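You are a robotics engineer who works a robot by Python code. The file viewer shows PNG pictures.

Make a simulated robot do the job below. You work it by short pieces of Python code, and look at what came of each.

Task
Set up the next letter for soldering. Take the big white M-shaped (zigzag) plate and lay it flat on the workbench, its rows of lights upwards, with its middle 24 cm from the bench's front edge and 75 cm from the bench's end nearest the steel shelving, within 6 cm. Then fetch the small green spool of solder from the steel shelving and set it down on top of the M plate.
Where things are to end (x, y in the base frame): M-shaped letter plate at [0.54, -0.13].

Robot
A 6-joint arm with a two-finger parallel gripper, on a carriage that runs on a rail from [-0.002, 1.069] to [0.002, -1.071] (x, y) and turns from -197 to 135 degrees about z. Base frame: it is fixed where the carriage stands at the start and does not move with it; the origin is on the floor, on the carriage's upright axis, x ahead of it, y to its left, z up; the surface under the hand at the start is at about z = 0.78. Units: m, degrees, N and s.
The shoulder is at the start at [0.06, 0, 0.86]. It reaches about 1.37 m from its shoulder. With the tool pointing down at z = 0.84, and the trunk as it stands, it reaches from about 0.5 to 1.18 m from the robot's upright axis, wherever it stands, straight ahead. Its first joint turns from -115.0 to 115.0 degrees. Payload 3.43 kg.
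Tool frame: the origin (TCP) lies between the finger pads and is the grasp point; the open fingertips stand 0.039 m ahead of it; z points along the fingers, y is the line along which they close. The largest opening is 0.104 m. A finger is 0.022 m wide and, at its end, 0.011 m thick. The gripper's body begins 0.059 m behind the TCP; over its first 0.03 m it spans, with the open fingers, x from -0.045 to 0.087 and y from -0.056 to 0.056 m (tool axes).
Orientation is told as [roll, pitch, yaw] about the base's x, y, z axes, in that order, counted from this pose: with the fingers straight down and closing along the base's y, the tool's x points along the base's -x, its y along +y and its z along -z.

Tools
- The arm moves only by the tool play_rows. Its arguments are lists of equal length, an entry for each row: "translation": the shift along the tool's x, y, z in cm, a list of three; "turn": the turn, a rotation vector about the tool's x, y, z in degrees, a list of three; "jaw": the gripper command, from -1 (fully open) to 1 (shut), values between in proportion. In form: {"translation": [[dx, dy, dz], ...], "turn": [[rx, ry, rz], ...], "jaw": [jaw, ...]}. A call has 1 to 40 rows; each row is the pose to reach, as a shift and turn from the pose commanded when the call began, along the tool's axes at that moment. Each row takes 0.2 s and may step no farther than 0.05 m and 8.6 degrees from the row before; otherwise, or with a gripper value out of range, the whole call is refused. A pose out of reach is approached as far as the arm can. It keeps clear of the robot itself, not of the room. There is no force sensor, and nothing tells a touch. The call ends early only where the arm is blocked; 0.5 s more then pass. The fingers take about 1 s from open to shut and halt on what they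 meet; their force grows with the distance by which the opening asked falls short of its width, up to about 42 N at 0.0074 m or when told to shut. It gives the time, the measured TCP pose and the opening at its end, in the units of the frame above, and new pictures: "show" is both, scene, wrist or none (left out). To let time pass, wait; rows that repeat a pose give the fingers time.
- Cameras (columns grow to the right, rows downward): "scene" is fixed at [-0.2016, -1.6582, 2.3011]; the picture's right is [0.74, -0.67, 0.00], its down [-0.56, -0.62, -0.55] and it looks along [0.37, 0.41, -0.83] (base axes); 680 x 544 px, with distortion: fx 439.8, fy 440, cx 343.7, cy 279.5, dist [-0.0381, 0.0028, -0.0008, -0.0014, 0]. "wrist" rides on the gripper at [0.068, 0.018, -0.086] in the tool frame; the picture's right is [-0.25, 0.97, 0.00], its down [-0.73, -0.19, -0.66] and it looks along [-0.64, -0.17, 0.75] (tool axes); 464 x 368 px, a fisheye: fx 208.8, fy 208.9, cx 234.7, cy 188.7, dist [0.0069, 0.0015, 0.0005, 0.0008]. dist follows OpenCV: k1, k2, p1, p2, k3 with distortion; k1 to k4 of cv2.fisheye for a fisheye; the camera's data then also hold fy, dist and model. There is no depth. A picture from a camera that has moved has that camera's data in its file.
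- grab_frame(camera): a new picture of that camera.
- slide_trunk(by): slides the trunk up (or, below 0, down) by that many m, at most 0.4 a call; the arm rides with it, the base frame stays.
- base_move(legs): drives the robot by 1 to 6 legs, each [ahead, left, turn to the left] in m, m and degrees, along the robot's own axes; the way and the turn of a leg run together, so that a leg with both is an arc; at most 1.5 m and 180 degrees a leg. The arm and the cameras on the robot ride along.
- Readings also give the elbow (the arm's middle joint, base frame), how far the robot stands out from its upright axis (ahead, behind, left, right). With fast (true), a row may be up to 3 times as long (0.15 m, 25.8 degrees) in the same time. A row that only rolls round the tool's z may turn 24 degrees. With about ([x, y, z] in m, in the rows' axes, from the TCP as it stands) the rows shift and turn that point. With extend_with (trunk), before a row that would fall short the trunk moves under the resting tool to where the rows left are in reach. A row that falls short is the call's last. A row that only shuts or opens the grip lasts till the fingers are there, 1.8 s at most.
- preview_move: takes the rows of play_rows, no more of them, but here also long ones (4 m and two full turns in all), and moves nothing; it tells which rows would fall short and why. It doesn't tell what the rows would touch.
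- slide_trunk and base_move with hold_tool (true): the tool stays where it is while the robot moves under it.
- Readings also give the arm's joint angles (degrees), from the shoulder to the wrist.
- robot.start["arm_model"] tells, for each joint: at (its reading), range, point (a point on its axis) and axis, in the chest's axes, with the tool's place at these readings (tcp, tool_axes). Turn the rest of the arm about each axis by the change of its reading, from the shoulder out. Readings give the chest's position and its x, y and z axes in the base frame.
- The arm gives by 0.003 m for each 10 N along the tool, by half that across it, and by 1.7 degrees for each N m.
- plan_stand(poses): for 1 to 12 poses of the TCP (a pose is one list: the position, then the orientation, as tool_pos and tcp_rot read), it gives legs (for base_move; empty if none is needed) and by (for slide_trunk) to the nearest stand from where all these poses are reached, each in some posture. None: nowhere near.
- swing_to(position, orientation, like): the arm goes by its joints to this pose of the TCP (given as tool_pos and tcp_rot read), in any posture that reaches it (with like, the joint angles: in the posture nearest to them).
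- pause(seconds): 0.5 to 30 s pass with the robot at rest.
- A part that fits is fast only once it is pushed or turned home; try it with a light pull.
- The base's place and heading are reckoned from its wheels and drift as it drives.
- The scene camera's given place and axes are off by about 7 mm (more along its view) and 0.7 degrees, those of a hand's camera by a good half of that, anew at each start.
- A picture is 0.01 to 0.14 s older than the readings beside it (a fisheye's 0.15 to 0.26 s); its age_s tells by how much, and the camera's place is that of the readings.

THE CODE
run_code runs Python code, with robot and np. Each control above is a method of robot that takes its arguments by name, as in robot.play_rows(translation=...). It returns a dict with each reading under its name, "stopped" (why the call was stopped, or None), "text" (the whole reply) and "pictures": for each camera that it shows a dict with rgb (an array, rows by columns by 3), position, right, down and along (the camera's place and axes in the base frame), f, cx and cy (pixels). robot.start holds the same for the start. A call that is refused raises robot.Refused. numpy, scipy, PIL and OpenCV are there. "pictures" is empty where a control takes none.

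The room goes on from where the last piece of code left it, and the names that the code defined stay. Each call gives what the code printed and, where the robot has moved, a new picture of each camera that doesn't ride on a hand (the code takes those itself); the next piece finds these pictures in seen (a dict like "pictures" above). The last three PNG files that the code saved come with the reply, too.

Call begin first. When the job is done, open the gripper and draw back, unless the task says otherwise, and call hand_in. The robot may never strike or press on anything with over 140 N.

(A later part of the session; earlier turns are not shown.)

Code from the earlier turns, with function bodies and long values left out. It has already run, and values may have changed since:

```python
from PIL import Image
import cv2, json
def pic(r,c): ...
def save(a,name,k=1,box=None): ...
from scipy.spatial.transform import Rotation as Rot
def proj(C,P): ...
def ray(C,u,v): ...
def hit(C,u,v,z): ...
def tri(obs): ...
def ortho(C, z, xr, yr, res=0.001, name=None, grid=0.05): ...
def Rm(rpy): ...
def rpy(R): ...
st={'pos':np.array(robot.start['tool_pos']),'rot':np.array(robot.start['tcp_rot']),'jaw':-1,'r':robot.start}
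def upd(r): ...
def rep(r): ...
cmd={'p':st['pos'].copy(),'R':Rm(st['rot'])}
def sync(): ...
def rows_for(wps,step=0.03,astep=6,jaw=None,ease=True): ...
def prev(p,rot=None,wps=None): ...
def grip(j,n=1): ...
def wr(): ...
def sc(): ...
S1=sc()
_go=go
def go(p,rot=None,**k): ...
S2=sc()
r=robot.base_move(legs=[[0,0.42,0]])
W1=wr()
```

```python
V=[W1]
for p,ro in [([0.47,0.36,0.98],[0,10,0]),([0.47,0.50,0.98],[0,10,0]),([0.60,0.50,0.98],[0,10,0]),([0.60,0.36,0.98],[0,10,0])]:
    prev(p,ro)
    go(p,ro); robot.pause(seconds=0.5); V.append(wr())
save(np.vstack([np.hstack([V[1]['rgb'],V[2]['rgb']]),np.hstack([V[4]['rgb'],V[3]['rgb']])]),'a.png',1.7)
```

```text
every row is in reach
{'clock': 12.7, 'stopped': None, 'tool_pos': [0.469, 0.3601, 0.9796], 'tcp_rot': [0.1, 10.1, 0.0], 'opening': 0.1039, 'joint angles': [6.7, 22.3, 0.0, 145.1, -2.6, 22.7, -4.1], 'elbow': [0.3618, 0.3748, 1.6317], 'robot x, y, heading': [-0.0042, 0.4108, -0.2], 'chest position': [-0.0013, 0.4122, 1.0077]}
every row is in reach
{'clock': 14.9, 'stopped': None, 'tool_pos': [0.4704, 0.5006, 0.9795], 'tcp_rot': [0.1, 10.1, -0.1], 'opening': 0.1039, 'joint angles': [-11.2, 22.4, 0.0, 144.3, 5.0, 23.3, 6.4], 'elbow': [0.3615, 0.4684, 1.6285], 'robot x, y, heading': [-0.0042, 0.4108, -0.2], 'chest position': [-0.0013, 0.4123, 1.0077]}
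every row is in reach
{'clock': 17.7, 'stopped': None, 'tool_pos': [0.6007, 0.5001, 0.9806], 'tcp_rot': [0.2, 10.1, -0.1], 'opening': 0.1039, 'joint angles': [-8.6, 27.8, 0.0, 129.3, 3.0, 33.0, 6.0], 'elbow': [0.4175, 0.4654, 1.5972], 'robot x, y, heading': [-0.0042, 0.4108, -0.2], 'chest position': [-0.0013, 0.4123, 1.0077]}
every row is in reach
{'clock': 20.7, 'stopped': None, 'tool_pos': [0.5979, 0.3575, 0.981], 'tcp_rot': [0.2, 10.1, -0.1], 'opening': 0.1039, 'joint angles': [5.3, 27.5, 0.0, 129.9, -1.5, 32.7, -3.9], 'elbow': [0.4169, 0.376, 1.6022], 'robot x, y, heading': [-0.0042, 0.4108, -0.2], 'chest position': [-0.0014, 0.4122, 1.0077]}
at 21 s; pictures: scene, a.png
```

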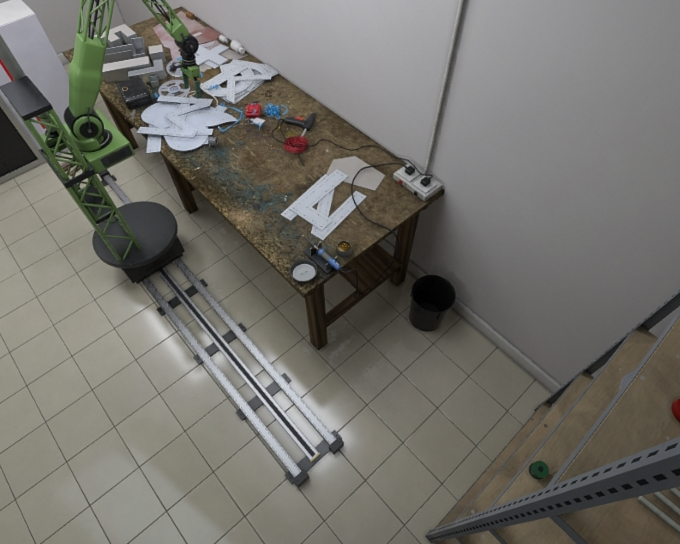

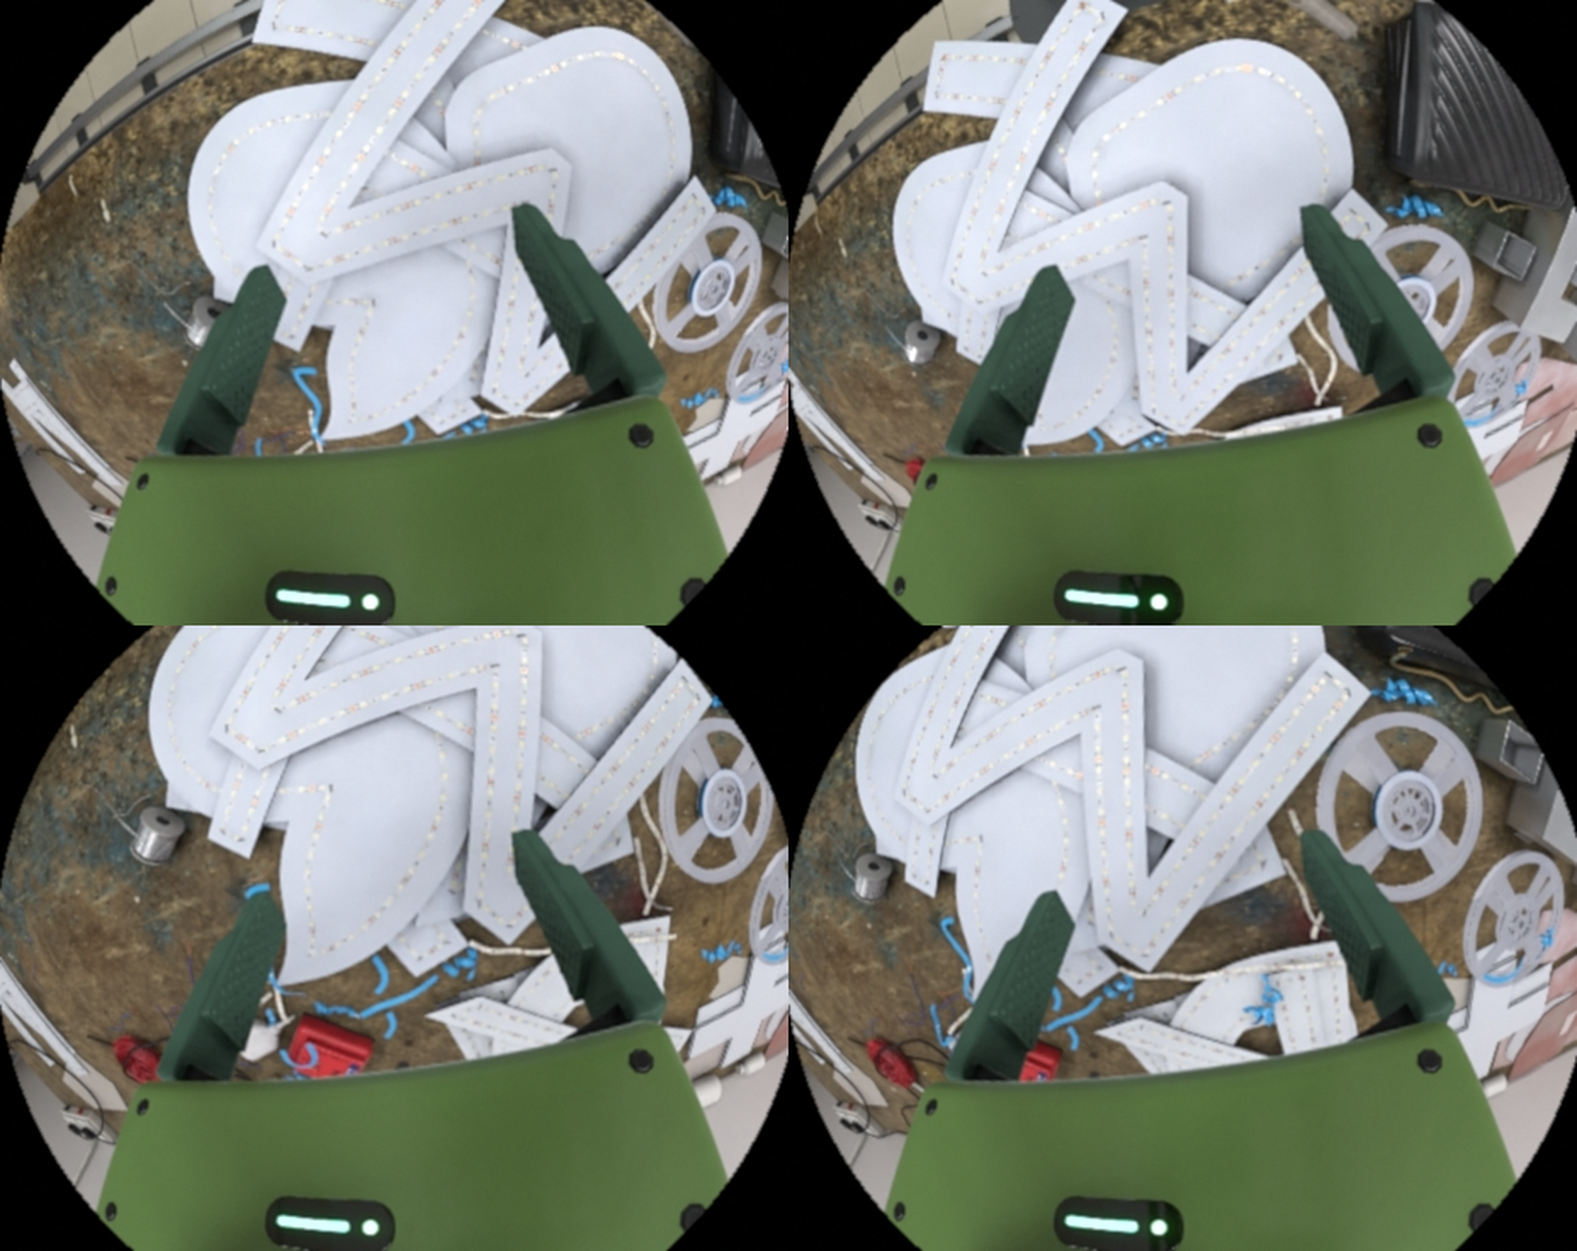

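```python
from scipy.optimize import least_squares
# mask of gripper in the wrist picture (open jaws)
gm=np.full((368,464),255,np.uint8)
for poly in ([(228,680),(330,460),(385,385),(425,440),(345,675)],[(748,305),(785,292),(850,350),(985,550),(975,600),(820,615),(840,545)],[(195,668),(600,645),(985,575),(1090,830),(1090,920),(120,920)]):
    cv2.fillPoly(gm,[(np.array(poly)/2.5).astype(np.int32)],0)
yy,xx=np.mgrid[:368,:464]; gm[np.hypot(xx-232,yy-184)>225]=0
gm=cv2.erode(gm,np.ones((5,5),np.uint8),borderValue=0)
def omask(C,z,xr,yr,res):
    D=dict(C);D['rgb']=np.dstack([gm]*3);return ortho(D,z,xr,yr,res,grid=0)[...,0]>250
def match(Vs,z,xr,yr,res=0.001,half=12,srch=25,ref=0,step=None,pts=None,thr=0.75):
    O=[cv2.cvtColor(ortho(C,z,xr,yr,res,grid=0),cv2.COLOR_RGB2GRAY).astype(np.float32) for C in Vs]
    O=[o-cv2.GaussianBlur(o,(0,0),6) for o in O]
    M=[cv2.erode(omask(C,z,xr,yr,res).astype(np.uint8),np.ones((2*half+1,)*2,np.uint8)) for C in Vs]
    if pts is None:
        pts=cv2.goodFeaturesToTrack(O[ref],500,0.005,10,mask=M[ref],blockSize=9)[:,0]
    out=[]
    for c,r_ in pts:
        c=int(c);r_=int(r_);H,Wd=O[ref].shape
        if min(c,r_,Wd-1-c,H-1-r_)<half+srch+1: continue
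        t=O[ref][r_-half:r_+half+1,c-half:c+half+1];obs=[]
        for i,C in enumerate(Vs):
            if i==ref: cc,rr=c,r_
            else:
                s=cv2.matchTemplate(O[i][r_-half-srch:r_+half+srch+1,c-half-srch:c+half+srch+1],t,cv2.TM_CCOEFF_NORMED)
                _,mx,_,(a,b)=cv2.minMaxLoc(s)
                if mx<thr or min(a,b)<1 or max(a,b)>2*srch-1: continue
                da=0.5*(s[b,a-1]-s[b,a+1])/(s[b,a-1]-2*mx+s[b,a+1]);db=0.5*(s[b-1,a]-s[b+1,a])/(s[b-1,a]-2*mx+s[b+1,a])
                cc=c+a-srch+da;rr=r_+b-srch+db
                if not M[i][int(rr),int(cc)]: continue
            u,v=proj(C,[xr[1]-rr*res,yr[1]-cc*res,z]);obs.append((i,u,v))
        if len(obs)>=3: out.append(obs)
    return out
tr=[]
for ref in (1,2,3,4): tr+=match(V,0.79,(0.2,0.85),(0.0,0.85),ref=ref)
print(len(tr))
res_=[]
for o in tr:
    p,e=tri([(V[i],u,v) for i,u,v in o]);res_.append((*p,np.abs(e).max(),len(o)))
res_=np.array(res_);print(np.percentile(res_[:,3],[10,50,80,90]))
im=ortho(V[0],0.80,(0.2,0.8),(0.05,0.8),0.0005,grid=0)
done=[]
for x,y,z,e,n in res_[np.argsort(res_[:,3]-res_[:,4])]:
    if e>1.5: continue
    c,r_=int((0.8-y)/0.0005),int((0.8-x)/0.0005)
    if any(abs(c-a)<34 and abs(r_-b)<16 for a,b in done): continue
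    done.append((c,r_));cv2.circle(im,(c,r_),2,(255,0,0),-1);cv2.putText(im,'%d'%round(z*1000),(c+2,r_-2),0,0.45,(200,0,0),1)
Image.fromarray(im).save('a.png')
```

```text
1263
[0.4  1.1  1.9  5.18]
at 21 s; pictures: a.png
```

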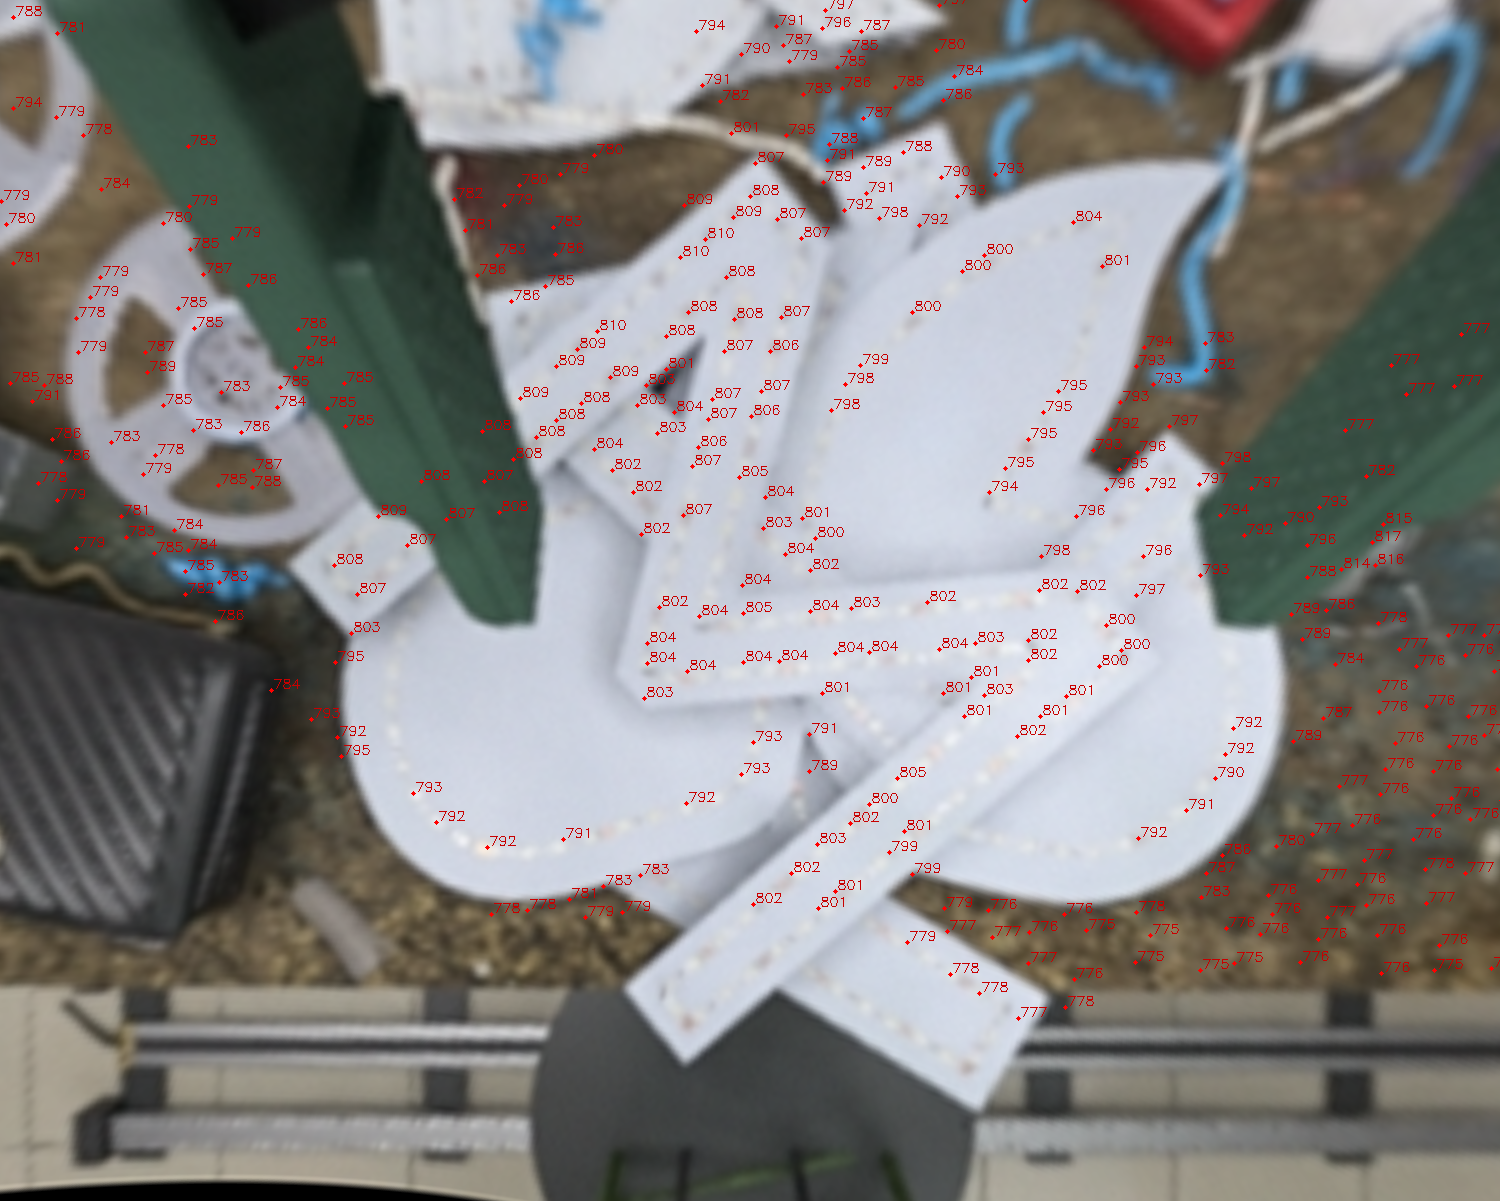

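```python
V2=[];poses2=[]
for p,ro in [([0.56,0.40,0.90],[0,0,0]),([0.52,0.44,0.90],[0,0,60]),([0.52,0.37,0.90],[0,0,-60]),([0.50,0.39,0.89],[0,0,0])]:
    prev(p,ro)
    go(p,ro); rr=robot.pause(seconds=0.7); upd(rr); V2.append(wr());poses2.append((st['pos'].copy(),st['rot'].copy()))
save(np.vstack([np.hstack([V2[0]['rgb'],V2[1]['rgb']]),np.hstack([V2[2]['rgb'],V2[3]['rgb']])]),'a.png',1.7)
```

```text
every row is in reach
{'clock': 23.0, 'stopped': None, 'tool_pos': [0.5604, 0.3993, 0.9018], 'tcp_rot': [0.1, -0.2, 0.1], 'opening': 0.1039, 'joint angles': [1.4, 32.1, 0.0, 141.9, 0.7, 5.9, -2.2], 'elbow': [0.4679, 0.4, 1.5689], 'robot x, y, heading': [-0.0042, 0.4108, -0.2], 'chest position': [-0.0013, 0.4122, 1.0077]}
every row is in reach
{'clock': 26.4, 'stopped': None, 'tool_pos': [0.5187, 0.4408, 0.9018], 'tcp_rot': [-0.2, 0.3, 60.1], 'opening': 0.1039, 'joint angles': [-3.7, 31.3, 0.0, 146.7, -6.7, 2.0, -49.6], 'elbow': [0.4545, 0.4387, 1.574], 'robot x, y, heading': [-0.0042, 0.4109, -0.2], 'chest position': [-0.0014, 0.4123, 1.0077]}
every row is in reach
{'clock': 32.0, 'stopped': None, 'tool_pos': [0.5189, 0.3689, 0.9004], 'tcp_rot': [0.1, 0.0, -59.7], 'opening': 0.1039, 'joint angles': [5.4, 31.4, 0.0, 146.6, 1.4, 2.0, 53.0], 'elbow': [0.4562, 0.3726, 1.5729], 'robot x, y, heading': [-0.0042, 0.4108, -0.2], 'chest position': [-0.0015, 0.4122, 1.0077]}
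would fall short: row 1, 2, 3, 4 (row 1: joint 3 at its end (1 is at the shoulder); short by 0.004 m and 4.0 degrees; the last pose is in reach with the trunk moved by -0.1 m; with extend_with the robot looks for a place from which the rows are in reach)
{'clock': 33.9, 'stopped': None, 'tool_pos': [0.5176, 0.3734, 0.8991], 'tcp_rot': [-0.1, 0.2, -48.7], 'opening': 0.1039, 'joint angles': [4.9, 31.6, 0.0, 146.8, 1.1, 1.8, 42.7], 'elbow': [0.4569, 0.3783, 1.5741], 'robot x, y, heading': [-0.0042, 0.4108, -0.2], 'chest position': [-0.0013, 0.4122, 1.0077]}
SHORT: clock: 33.9
tool_pos: [0.5176, 0.3734, 0.8991]
tcp_rot: [-0.1, 0.2, -48.7]
opening: 0.1039
joint angles: [4.9, 31.6, 0.0, 146.8, 1.1, 1.8, 42.7]
elbow: [0.4569, 0.3783, 1.5741]
out of reach, approached as far as the arm can: row 4 (row 4: joint 3 at its end (1 is at the shoulder); short by 0.005 m and 5.0 degrees)
joints allow a turn about the tool's z of: [140.0, -230.0]
trunk travel left (down, up): [-0.623, 0.367]
robot x, y, heading: [-0.0042, 0.4108, -0.2]
stands out: [0.58, 0.247, 0.887, 1.713]
chest position: [-0.0013, 0.4122, 1.0077]
chest axes: [[1.0, 0.0, 0.0], [0.0, 1.0, 0.0], [0.0, 0.0, 1.0]]
at 35 s; pictures: scene, a.png
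```

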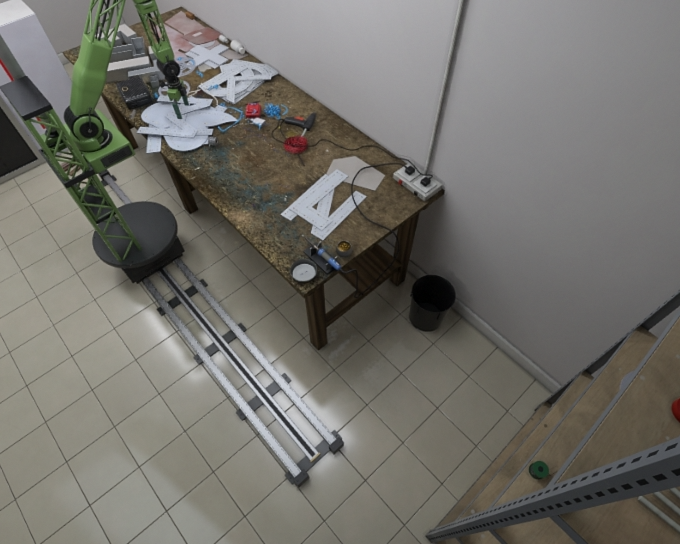

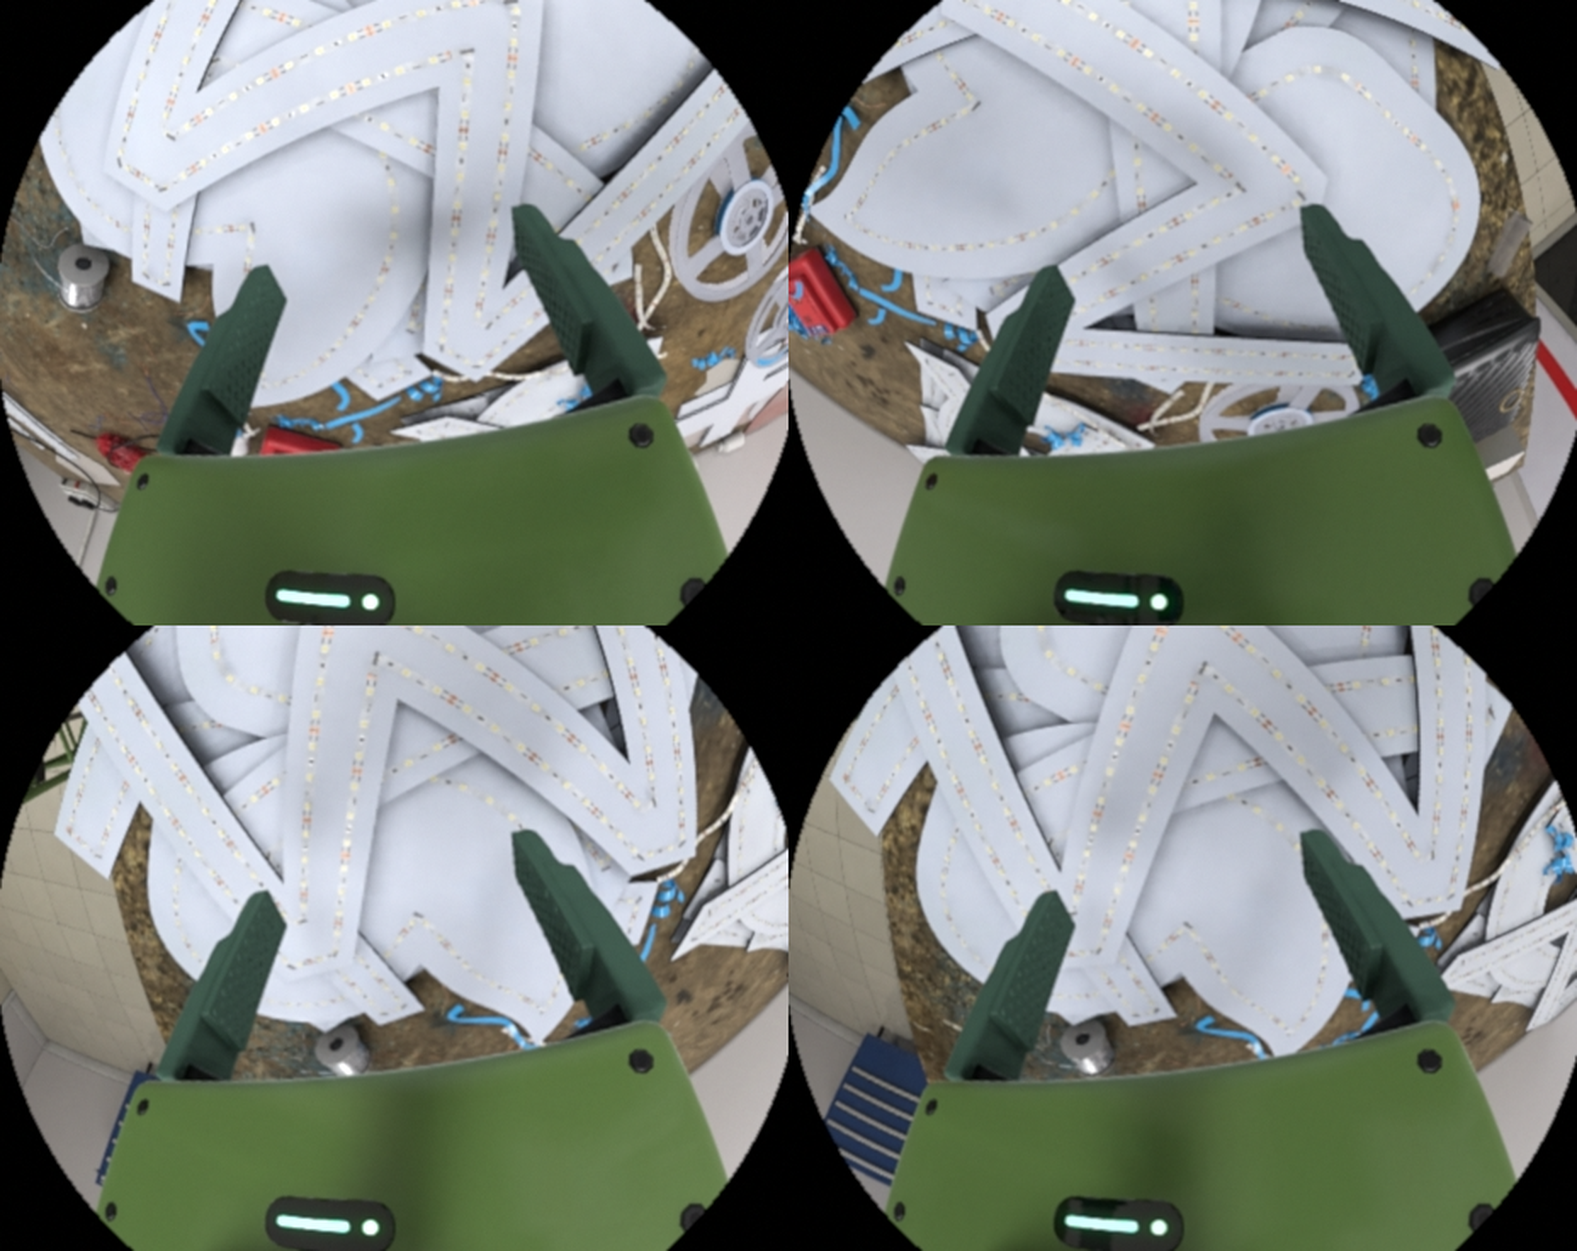

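```python
VA=V+V2
tr=[]
for ref in (1,2,3,4,5,6,7): tr+=match(VA,0.797,(0.25,0.8),(0.1,0.75),res=0.0008,ref=ref,srch=20,half=14,thr=0.7)
print(len(tr))
def corr(C,x,dv=None):
    B=np.stack([C['right'],C['down'],C['along']],1)
    B2=B@Rot.from_rotvec(x[:3]).as_matrix();p=C['position']+B@x[3:6]
    if dv is not None:
        B2=Rot.from_rotvec(dv[:3]).as_matrix()@B2;p=p+dv[3:]
    D=dict(C);D['position']=p;D['right'],D['down'],D['along']=B2.T;return D
def bundle(VA,tr,x0=None,iters=4):
    n=len(VA)
    # rays in camera frame
    I=[];K=[];D=[]
    for k,o in enumerate(tr):
        for i,u,v in o:
            C=VA[i];r=ray(C,u,v);I.append(i);K.append(k);D.append([r@C['right'],r@C['down'],r@C['along']])
    I=np.array(I);K=np.array(K);D=np.array(D);w=np.ones(len(I))
    def solve(x):
        Cs=[corr(C,x[:6],x[6+6*i:12+6*i]) for i,C in enumerate(VA)]
        B=np.array([np.stack([C['right'],C['down'],C['along']],1) for C in Cs]);P=np.array([C['position'] for C in Cs])
        r=np.einsum('nij,nj->ni',B[I],D);M=(np.eye(3)-r[:,:,None]*r[:,None,:])
        Mw=M*(w[:,None,None]**2+1e-6)
        A=np.zeros((len(tr),3,3));b=np.zeros((len(tr),3));np.add.at(A,K,Mw);np.add.at(b,K,np.einsum('nij,nj->ni',Mw,P[I]))
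        X=np.linalg.solve(A,b[...,None])[...,0];d=X[K]-P[I];d/=np.linalg.norm(d,axis=1)[:,None]
        return X,np.cross(d,r)*209,Cs
    def f(x):
        X,e,_=solve(x)
        return np.concatenate([(e*w[:,None]).ravel()/1.0,x[:3]/0.007,x[3:6]/0.004,(x[6:].reshape(n,6)/[0.0015,0.0015,0.0015,0.0007,0.0007,0.0007]).ravel()])
    x=np.zeros(6+6*n)
    for it in range(iters):
        X,e,_=solve(x);en=np.linalg.norm(e,axis=1);s=[3,1.5,0.8,0.5,0.5,0.5][it];w=1/(1+(en/s)**2)
        x=least_squares(f,x,x_scale=0.001,max_nfev=6).x
    X,e,Cs=solve(x);en=np.linalg.norm(e,axis=1)
    good=np.zeros(len(tr));np.add.at(good,K,en<0.6);mx=np.zeros(len(tr));np.maximum.at(mx,K,en)
    print('mount rot deg',np.degrees(x[:3]).round(2),'trans mm',(x[3:6]*1000).round(1),'median err',np.median(en))
    return x,X,good,mx,Cs
xb,X,good,mx,Cs=bundle(VA,tr)
print((xb[6:].reshape(-1,6)*[57.3,57.3,57.3,1000,1000,1000]).round(2))
def hmap(C,z,xr,yr,res,X,good,mx,name,ming=4):
    im=ortho(C,z,xr,yr,res,grid=0.05);done=[]
    for k in np.argsort(mx-good):
        if good[k]<ming: continue
        x,y,zz=X[k];c,r_=int((yr[1]-y)/res),int((xr[1]-x)/res)
        if any(abs(c-a)<44 and abs(r_-b)<16 for a,b in done): continue
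        done.append((c,r_));cv2.circle(im,(c,r_),2,(0,0,255),-1);cv2.putText(im,'%.1f'%(zz*1000%100),(c+2,r_-2),0,0.45,(0,0,160),1)
    Image.fromarray(im).save(name)
hmap(Cs[2],0.803,(0.33,0.68),(0.22,0.62),0.0003,X,good,mx,'a.png')
```

```text
2658
mount rot deg [-0.18  0.28 -0.16] trans mm [ 3.7  1.7 -9.8] median err 0.23184589176166837
[[ 0.18 -0.04  0.09  1.23 -1.    0.86]
 [ 0.04  0.04 -0.06  0.55  0.11 -0.59]
 [ 0.    0.08  0.07  0.11 -0.01  0.12]
 [ 0.04  0.09 -0.06 -0.36  0.26  0.48]
 [-0.21 -0.2  -0.05 -0.9   1.22 -0.17]
 [-0.05  0.02  0.03 -0.56  0.2  -0.59]
 [-0.04 -0.01 -0.02  0.08 -0.23  0.36]
 [ 0.   -0.01  0.02  0.13 -0.14  0.22]
 [-0.01 -0.05 -0.06 -0.28 -0.4  -0.7 ]]
at 35 s; pictures: a.png
```

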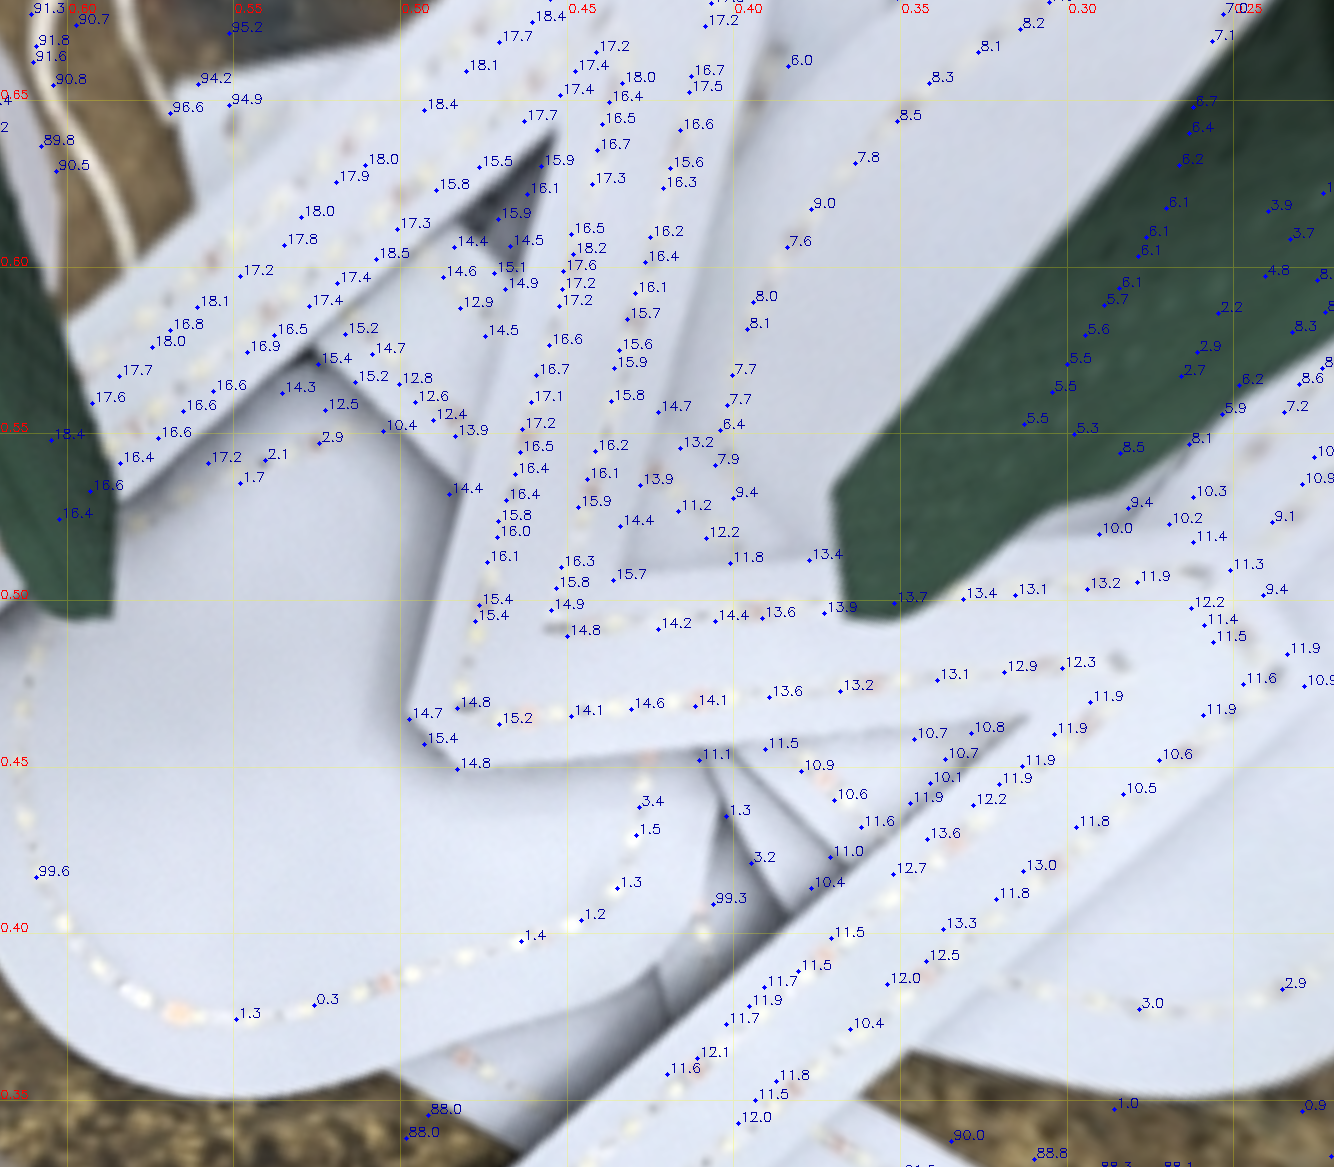

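```python
C=V2[0];p,ro=poses2[0];R=Rm(ro)
print('cam in tool',R.T@(C['position']-p), (R.T@np.stack([C['right'],C['down'],C['along']],1)).round(4))
def tipdraw(C,p,R,op,k=10,boxes=((130,140,200,220),(285,105,355,185)),xs=(np.zeros(6),)):
    outs=[]
    for bx in boxes:
        im=np.array(Image.fromarray(C['rgb'][bx[1]:bx[3],bx[0]:bx[2]]).resize(((bx[2]-bx[0])*k,(bx[3]-bx[1])*k),Image.BICUBIC))
        im=(255*(im/255.)**0.7).astype(np.uint8)
        for x,col in zip(xs,[(255,0,0),(255,255,0)]):
            D=corr(C,x)
            for s in(-1,1):
                pts=[[a,s*(op/2+b),0.039] for a,b in((-.011,0),(.011,0),(.011,.011),(-.011,.011))]
                uv=(proj(D,p+np.array(pts)@R.T)+0.5-bx[:2])*k
                cv2.polylines(im,[uv.astype(np.int32)],True,col,1)
                for a in(-.011,.011):
                    uv=(proj(D,p+np.array([[a,s*op/2,z] for z in np.linspace(0.039,-0.02,8)])@R.T)+0.5-bx[:2])*k
                    cv2.polylines(im,[uv.astype(np.int32)],False,col,1)
        outs.append(im)
    return np.hstack(outs)
Image.fromarray(tipdraw(C,p,R,0.1039,xs=(np.zeros(6),xb[:6]))).save('a.png')
```

```text
cam in tool [ 0.06706281  0.01877018 -0.087402  ] [[-2.540e-01 -7.301e-01 -6.345e-01]
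 [ 9.672e-01 -1.914e-01 -1.669e-01]
 [ 4.000e-04 -6.561e-01  7.547e-01]]
at 35 s; pictures: a.png
```

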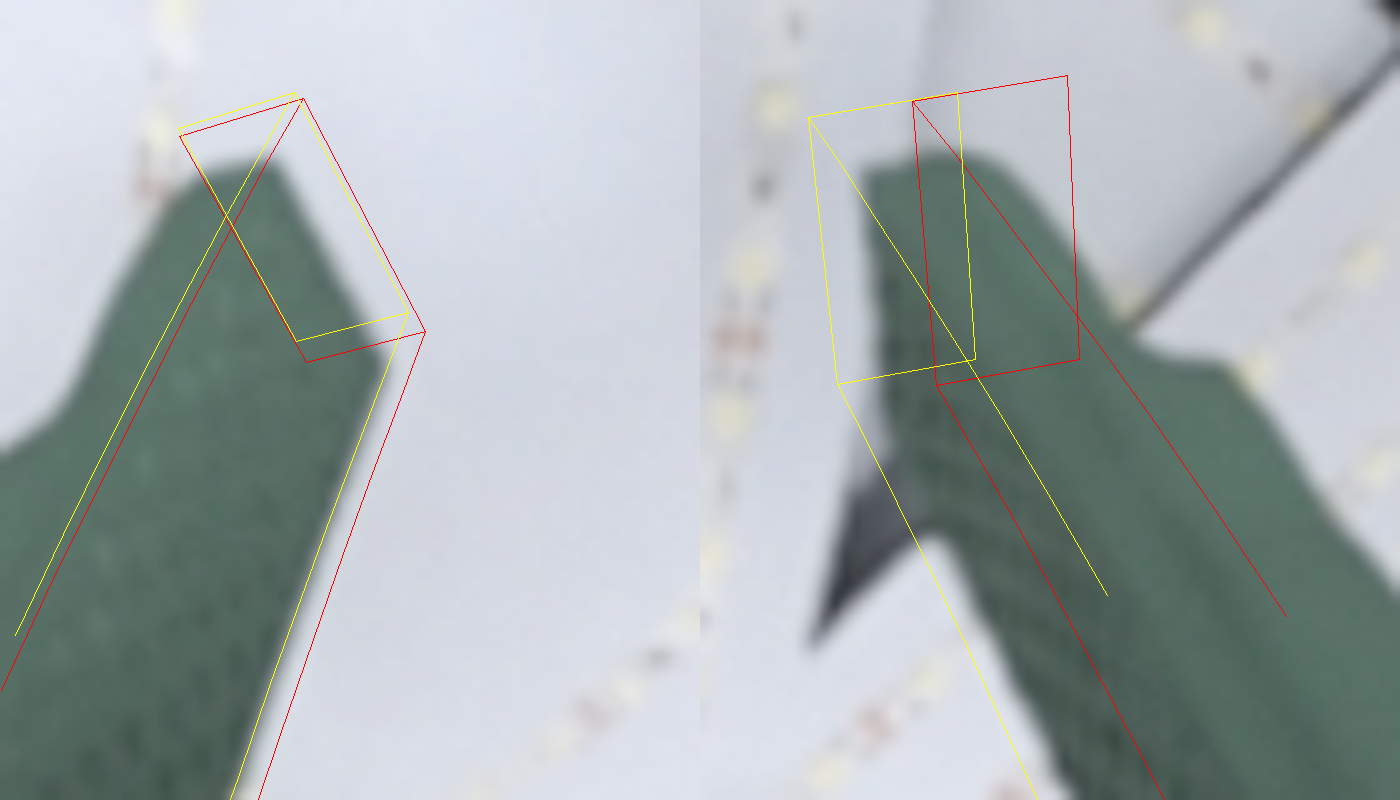

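```python
def camtool(C,p,R):
    D=dict(C);D['position']=R.T@(C['position']-p)
    for k in('right','down','along'):D[k]=R.T@C[k]
    return D
Ct=[camtool(C,p,Rm(ro)) for C,(p,ro) in zip(V2,poses2)]
for c in Ct: print(c['position'].round(4),c['along'].round(4),c['right'].round(4))
CT=dict(Ct[0]);CT['position']=np.array([0.068,0.018,-0.086])
Bm=Rot.from_matrix([np.stack([c['right'],c['down'],c['along']],1) for c in Ct]).mean().as_matrix();CT['right'],CT['down'],CT['along']=Bm.T
tips_uv=np.array([(157.3,155.5),(167.8,175.7),(301,122),(303.5,149)])
def tipsP(w=0.011,op=0.1039): return np.array([[w,-op/2,.039],[-w,-op/2,.039],[w,op/2,.039],[-w,op/2,.039]])
print(proj(CT,tipsP())-tips_uv)
def ft(y): return (proj(corr(CT,np.r_[xb[:3],y[:3]]),tipsP(y[3]))-tips_uv).ravel()
s=least_squares(ft,[0,0,0,0.011],x_scale=0.001);print(s.x*1000,s.fun.round(2),'tool frame',Bm@s.x[:3]*1000,' bundle in tool frame',Bm@xb[3:6]*1000)
```

```text
[ 0.0671  0.0188 -0.0874] [-0.6345 -0.1669  0.7547] [-2.540e-01  9.672e-01  4.000e-04]
[ 0.0667  0.0184 -0.0864] [-0.635  -0.1686  0.7539] [-0.2546  0.9671  0.0018]
[ 0.0681  0.0185 -0.0869] [-0.6357 -0.1664  0.7538] [-0.2545  0.9671 -0.0011]
[ 0.0679  0.0186 -0.087 ] [-0.6359 -0.1653  0.7538] [-2.513e-01  9.679e-01  3.000e-04]
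[[ 3.37570285 -4.63674414]
 [ 5.17670829 -1.42224247]
 [ 6.55950504 -5.6825006 ]
 [ 6.26234067 -4.23405347]]
[ 3.43480384 -2.93031    -2.68988917 10.2111766 ] [-0.31  0.09  0.59  0.98  0.04  0.06 -0.23 -1.05] tool frame [ 2.97540326  4.33088628 -0.10245644]  bundle in tool frame [ 4.07247576  4.89501884 -8.49750125]
at 35 s; pictures: none, as the robot has not moved
```

```python
import inspect
def bundle2(VA,tr,iters=4,xm=None):
    n=len(VA);I=[];K=[];D=[]
    for k,o in enumerate(tr):
        for i,u,v in o:
            C=VA[i];r=ray(C,u,v);I.append(i);K.append(k);D.append([r@C['right'],r@C['down'],r@C['along']])
    I=np.array(I);K=np.array(K);D=np.array(D);w=np.ones(len(I))
    def solve(x):
        Cs=[corr(C,x[:6],x[6+6*i:12+6*i]) for i,C in enumerate(VA)]
        B=np.array([np.stack([C['right'],C['down'],C['along']],1) for C in Cs]);P=np.array([C['position'] for C in Cs])
        r=np.einsum('nij,nj->ni',B[I],D);M=(np.eye(3)-r[:,:,None]*r[:,None,:])
        Mw=M*(w[:,None,None]**2+1e-6)
        A=np.zeros((len(tr),3,3));b=np.zeros((len(tr),3));np.add.at(A,K,Mw);np.add.at(b,K,np.einsum('nij,nj->ni',Mw,P[I]))
        X=np.linalg.solve(A,b[...,None])[...,0];d=X[K]-P[I];d/=np.linalg.norm(d,axis=1)[:,None]
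        return X,np.cross(d,r)*209,Cs
    def f(x):
        X,e,_=solve(x)
        pri=np.concatenate([x[:3]/0.007,x[3:6]/0.004,(proj(corr(CT,x[:6]),tipsP(0.0102))-tips_uv).ravel()/0.2]) if xm is None else (x[:6]-xm)/1e-5
        return np.concatenate([(e*w[:,None]).ravel()/1.5,pri,(x[6:].reshape(n,6)/[0.0015,0.0015,0.0015,0.0007,0.0007,0.0007]).ravel()])
    x=np.zeros(6+6*n)
    if xm is not None: x[:6]=xm
    for it in range(iters):
        X,e,_=solve(x);en=np.linalg.norm(e,axis=1);s=[3,1.5,0.8,0.5,0.5,0.5][it];w=1/(1+(en/s)**2)
        x=least_squares(f,x,x_scale=0.001,max_nfev=6).x
    X,e,Cs=solve(x);en=np.linalg.norm(e,axis=1)
    good=np.zeros(len(tr));np.add.at(good,K,en<0.6);mx=np.zeros(len(tr));np.maximum.at(mx,K,en)
    print('mount rot deg',np.degrees(x[:3]).round(2),'trans mm',(x[3:6]*1000).round(1),'median err',np.median(en))
    return x,X,good,mx,Cs
xb2,X,good,mx,Cs=bundle2(VA,tr);XM=xb2[:6].copy()
print(Bm@XM[3:]*1000)
sel=(good>=4)&(X[:,2]<0.785)&(X[:,1]<0.2)&(X[:,0]>0.32);print('bench',np.median(X[sel,2]),sel.sum())
hmap(Cs[3],0.806,(0.43,0.62),(0.35,0.56),0.00017,X,good,mx,'a.png')
ortho(Cs[0],0.806,(0.22,0.78),(0.15,0.72),0.0005,'b.png')
ortho(Cs[2],0.806,(0.22,0.78),(0.15,0.72),0.0005,'c.png')
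```

```text
mount rot deg [-0.21  0.45 -0.43] trans mm [ 3.1 -3.  -2.9] median err 0.22836068196693793
[ 3.18259421  4.06127405 -0.20151094]
bench 0.7805672075781263 105
at 35 s; pictures: a.png, b.png, c.png
```

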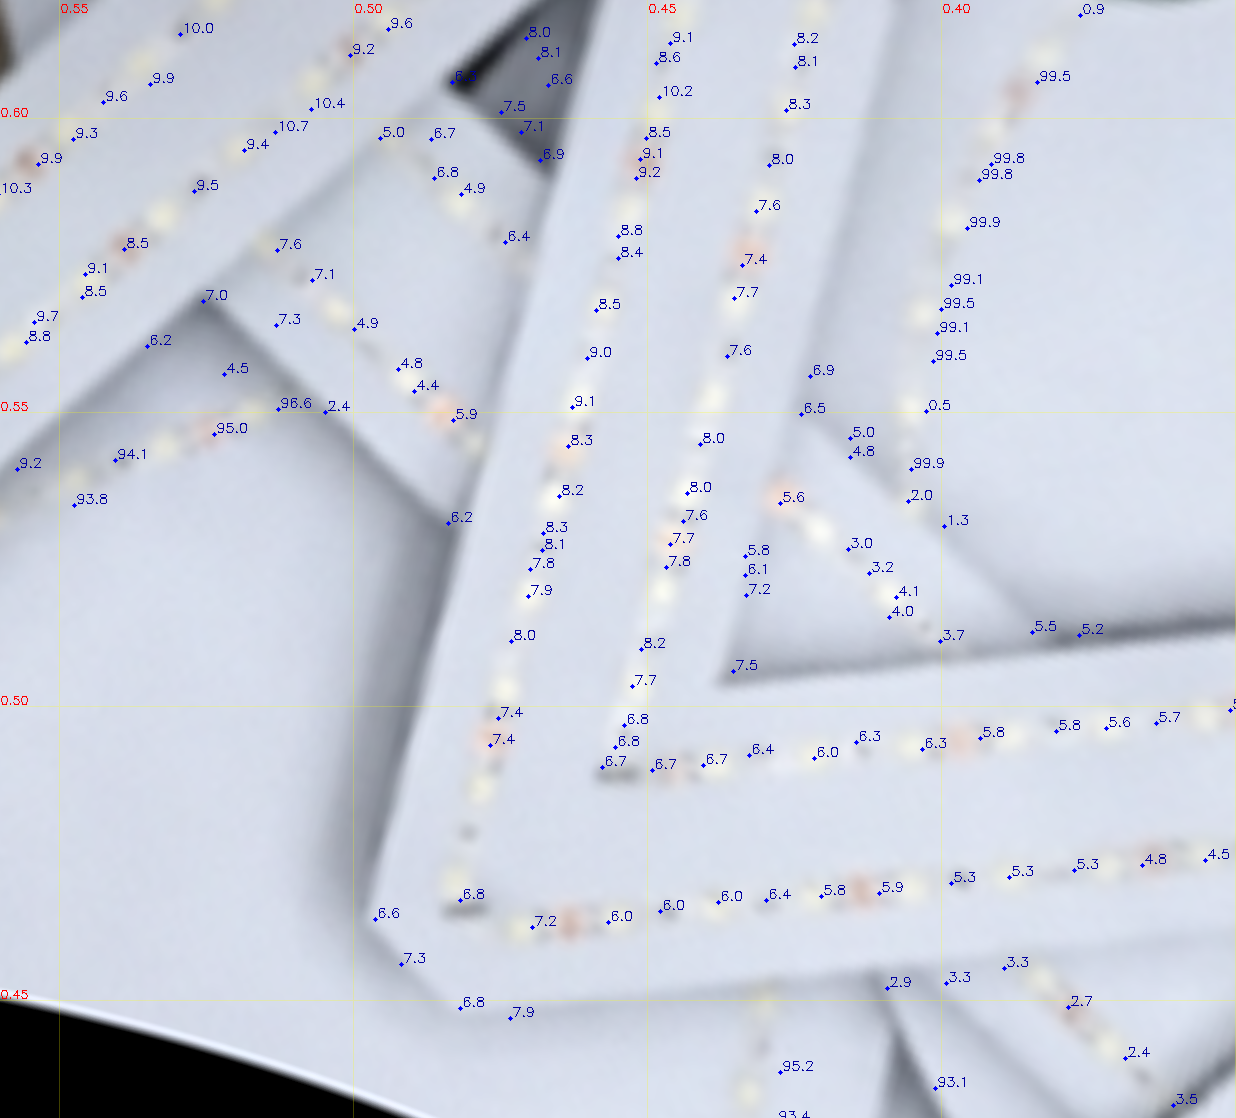

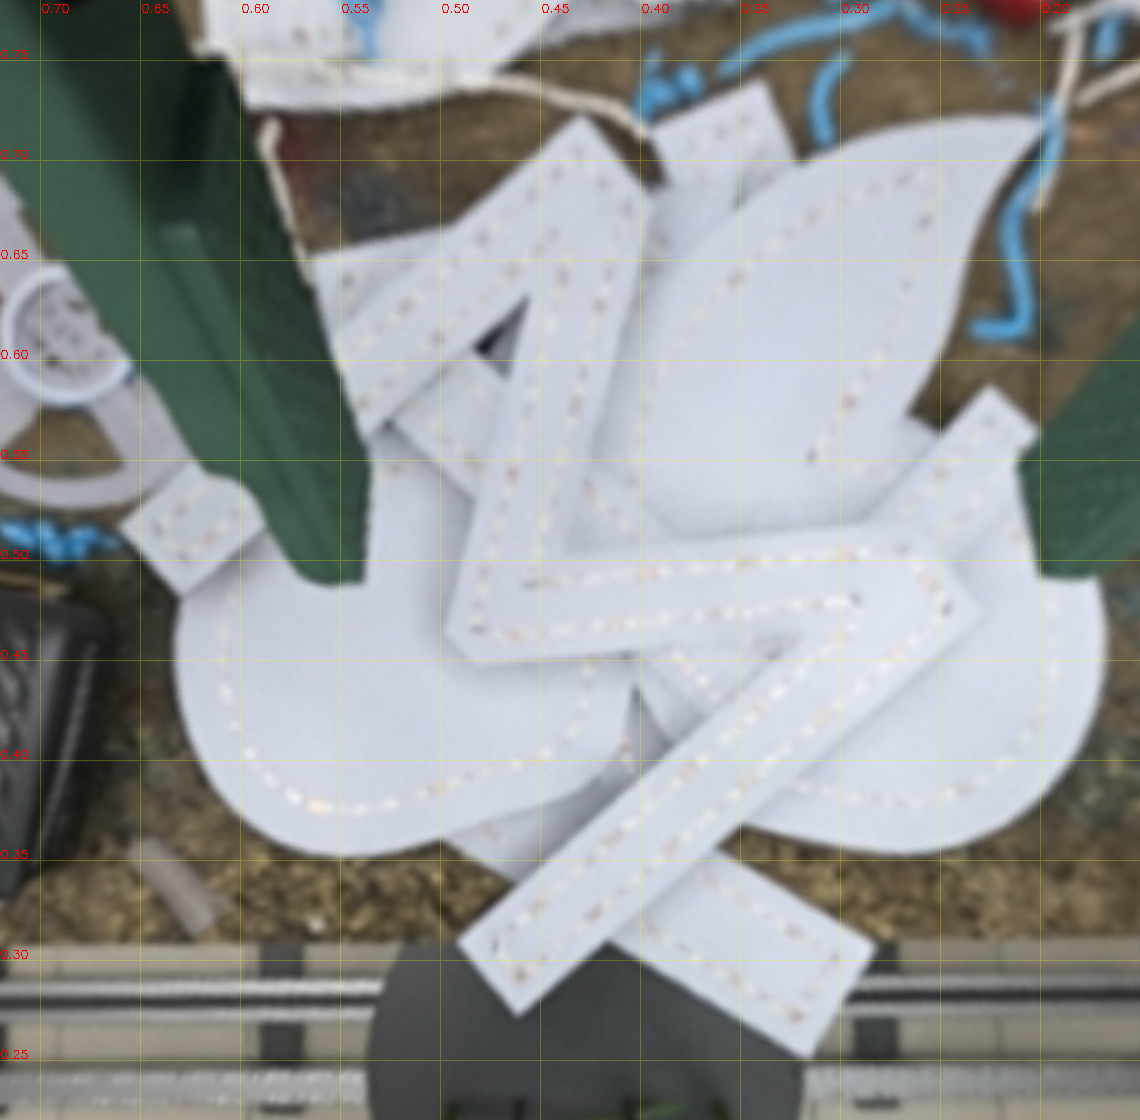

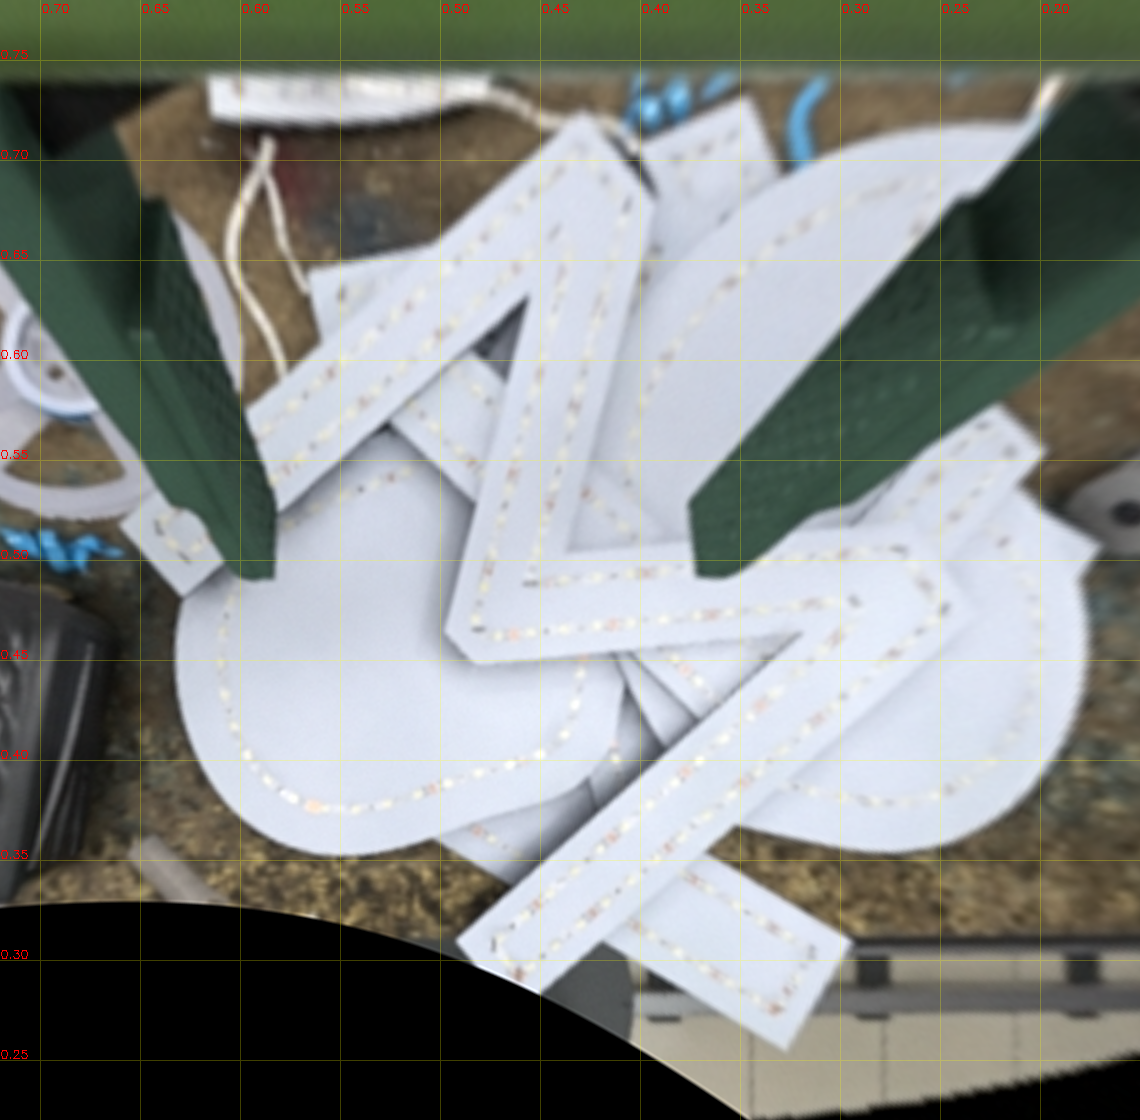

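```python
Mpoly=np.array([(0.309,0.491),(0.2715,0.4605),(0.4745,0.2295),(0.519,0.2635),(0.5035,0.4375),(0.6785,0.3925),(0.7235,0.429),(0.5175,0.6595),(0.4815,0.628),(0.632,0.456),(0.4655,0.4965),(0.4485,0.482),(0.4635,0.318)])
m=cv2.moments((Mpoly*1000).astype(np.float32));Mcom=np.array([m['m10'],m['m01']])/m['m00']/1000;print('com',Mcom,'area',m['m00']/1e6, cv2.minAreaRect((Mpoly*1000).astype(np.float32)))
go([0.56,0.457,0.93],[0,0,-14])
r=robot.slide_trunk(by=-0.13,hold_tool=True);upd(r);sync();rep(r)
go([0.54,0.457,0.92],[0,0,-14])
jw=lambda op:1-op/0.052
T_=[]
for op in (0.064,0.048):
    r=grip(jw(op),2);robot.pause(seconds=0.6);T_.append((wr(),r['opening']))
CTc=corr(CT,XM)
ims=[]
for C,op in T_:
    D=dict(CTc);D['rgb']=C['rgb']
    ims.append(tipdraw(D,np.zeros(3),np.eye(3),op,k=9,boxes=((150,105,305,195),)))
Image.fromarray(np.vstack(ims)).save('a.png')
```

```text
com [0.5088286  0.43125817] area 0.048988 ((497.5, 444.7499694824219), (330.7845458984375, 309.6414794921875), 39.12260818481445)
{'clock': 36.6, 'stopped': None, 'tool_pos': [0.5603, 0.4564, 0.9295], 'tcp_rot': [-0.1, -0.1, -14.3], 'opening': 0.1039, 'joint angles': [-5.1, 29.1, 0.0, 140.9, -0.6, 10.0, 20.1], 'elbow': [0.4328, 0.4455, 1.5863], 'robot x, y, heading': [-0.0042, 0.4109, -0.2], 'chest position': [-0.0014, 0.4123, 1.0077]}
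{'clock': 39.1, 'stopped': None, 'tool_pos': [0.5598, 0.4559, 0.9301], 'tcp_rot': [-0.1, -0.1, -14.3], 'opening': 0.1039, 'joint angles': [-5.1, 16.6, 0.0, 134.8, -0.2, 28.5, 19.7], 'elbow': [0.3017, 0.4348, 1.5268], 'robot x, y, heading': [-0.0042, 0.4108, -0.2], 'chest position': [-0.0002, 0.413, 0.8787]}
{'clock': 39.8, 'stopped': None, 'tool_pos': [0.5383, 0.4564, 0.9173], 'tcp_rot': [0.0, -0.1, -13.9], 'opening': 0.1039, 'joint angles': [-5.4, 16.5, 0.0, 137.8, -0.2, 25.6, 19.4], 'elbow': [0.2983, 0.4353, 1.5274], 'robot x, y, heading': [-0.0042, 0.4108, -0.2], 'chest position': [-0.0002, 0.4131, 0.8788]}
{'clock': 40.7, 'stopped': None, 'tool_pos': [0.5383, 0.4563, 0.9176], 'tcp_rot': [0.1, 0.2, -14.0], 'opening': 0.0639, 'joint angles': [-5.3, 16.5, 0.0, 137.7, 0.3, 25.9, 18.9], 'elbow': [0.2972, 0.4346, 1.5294], 'robot x, y, heading': [-0.0042, 0.4108, -0.2], 'chest position': [-0.0002, 0.413, 0.8788]}
{'clock': 42.1, 'stopped': None, 'tool_pos': [0.5383, 0.4563, 0.9176], 'tcp_rot': [0.1, 0.2, -14.0], 'opening': 0.048, 'joint angles': [-5.3, 16.5, 0.0, 137.7, 0.3, 25.9, 18.9], 'elbow': [0.2972, 0.4346, 1.5294], 'robot x, y, heading': [-0.0042, 0.4108, -0.2], 'chest position': [-0.0002, 0.413, 0.8788]}
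at 43 s; pictures: scene, a.png
```

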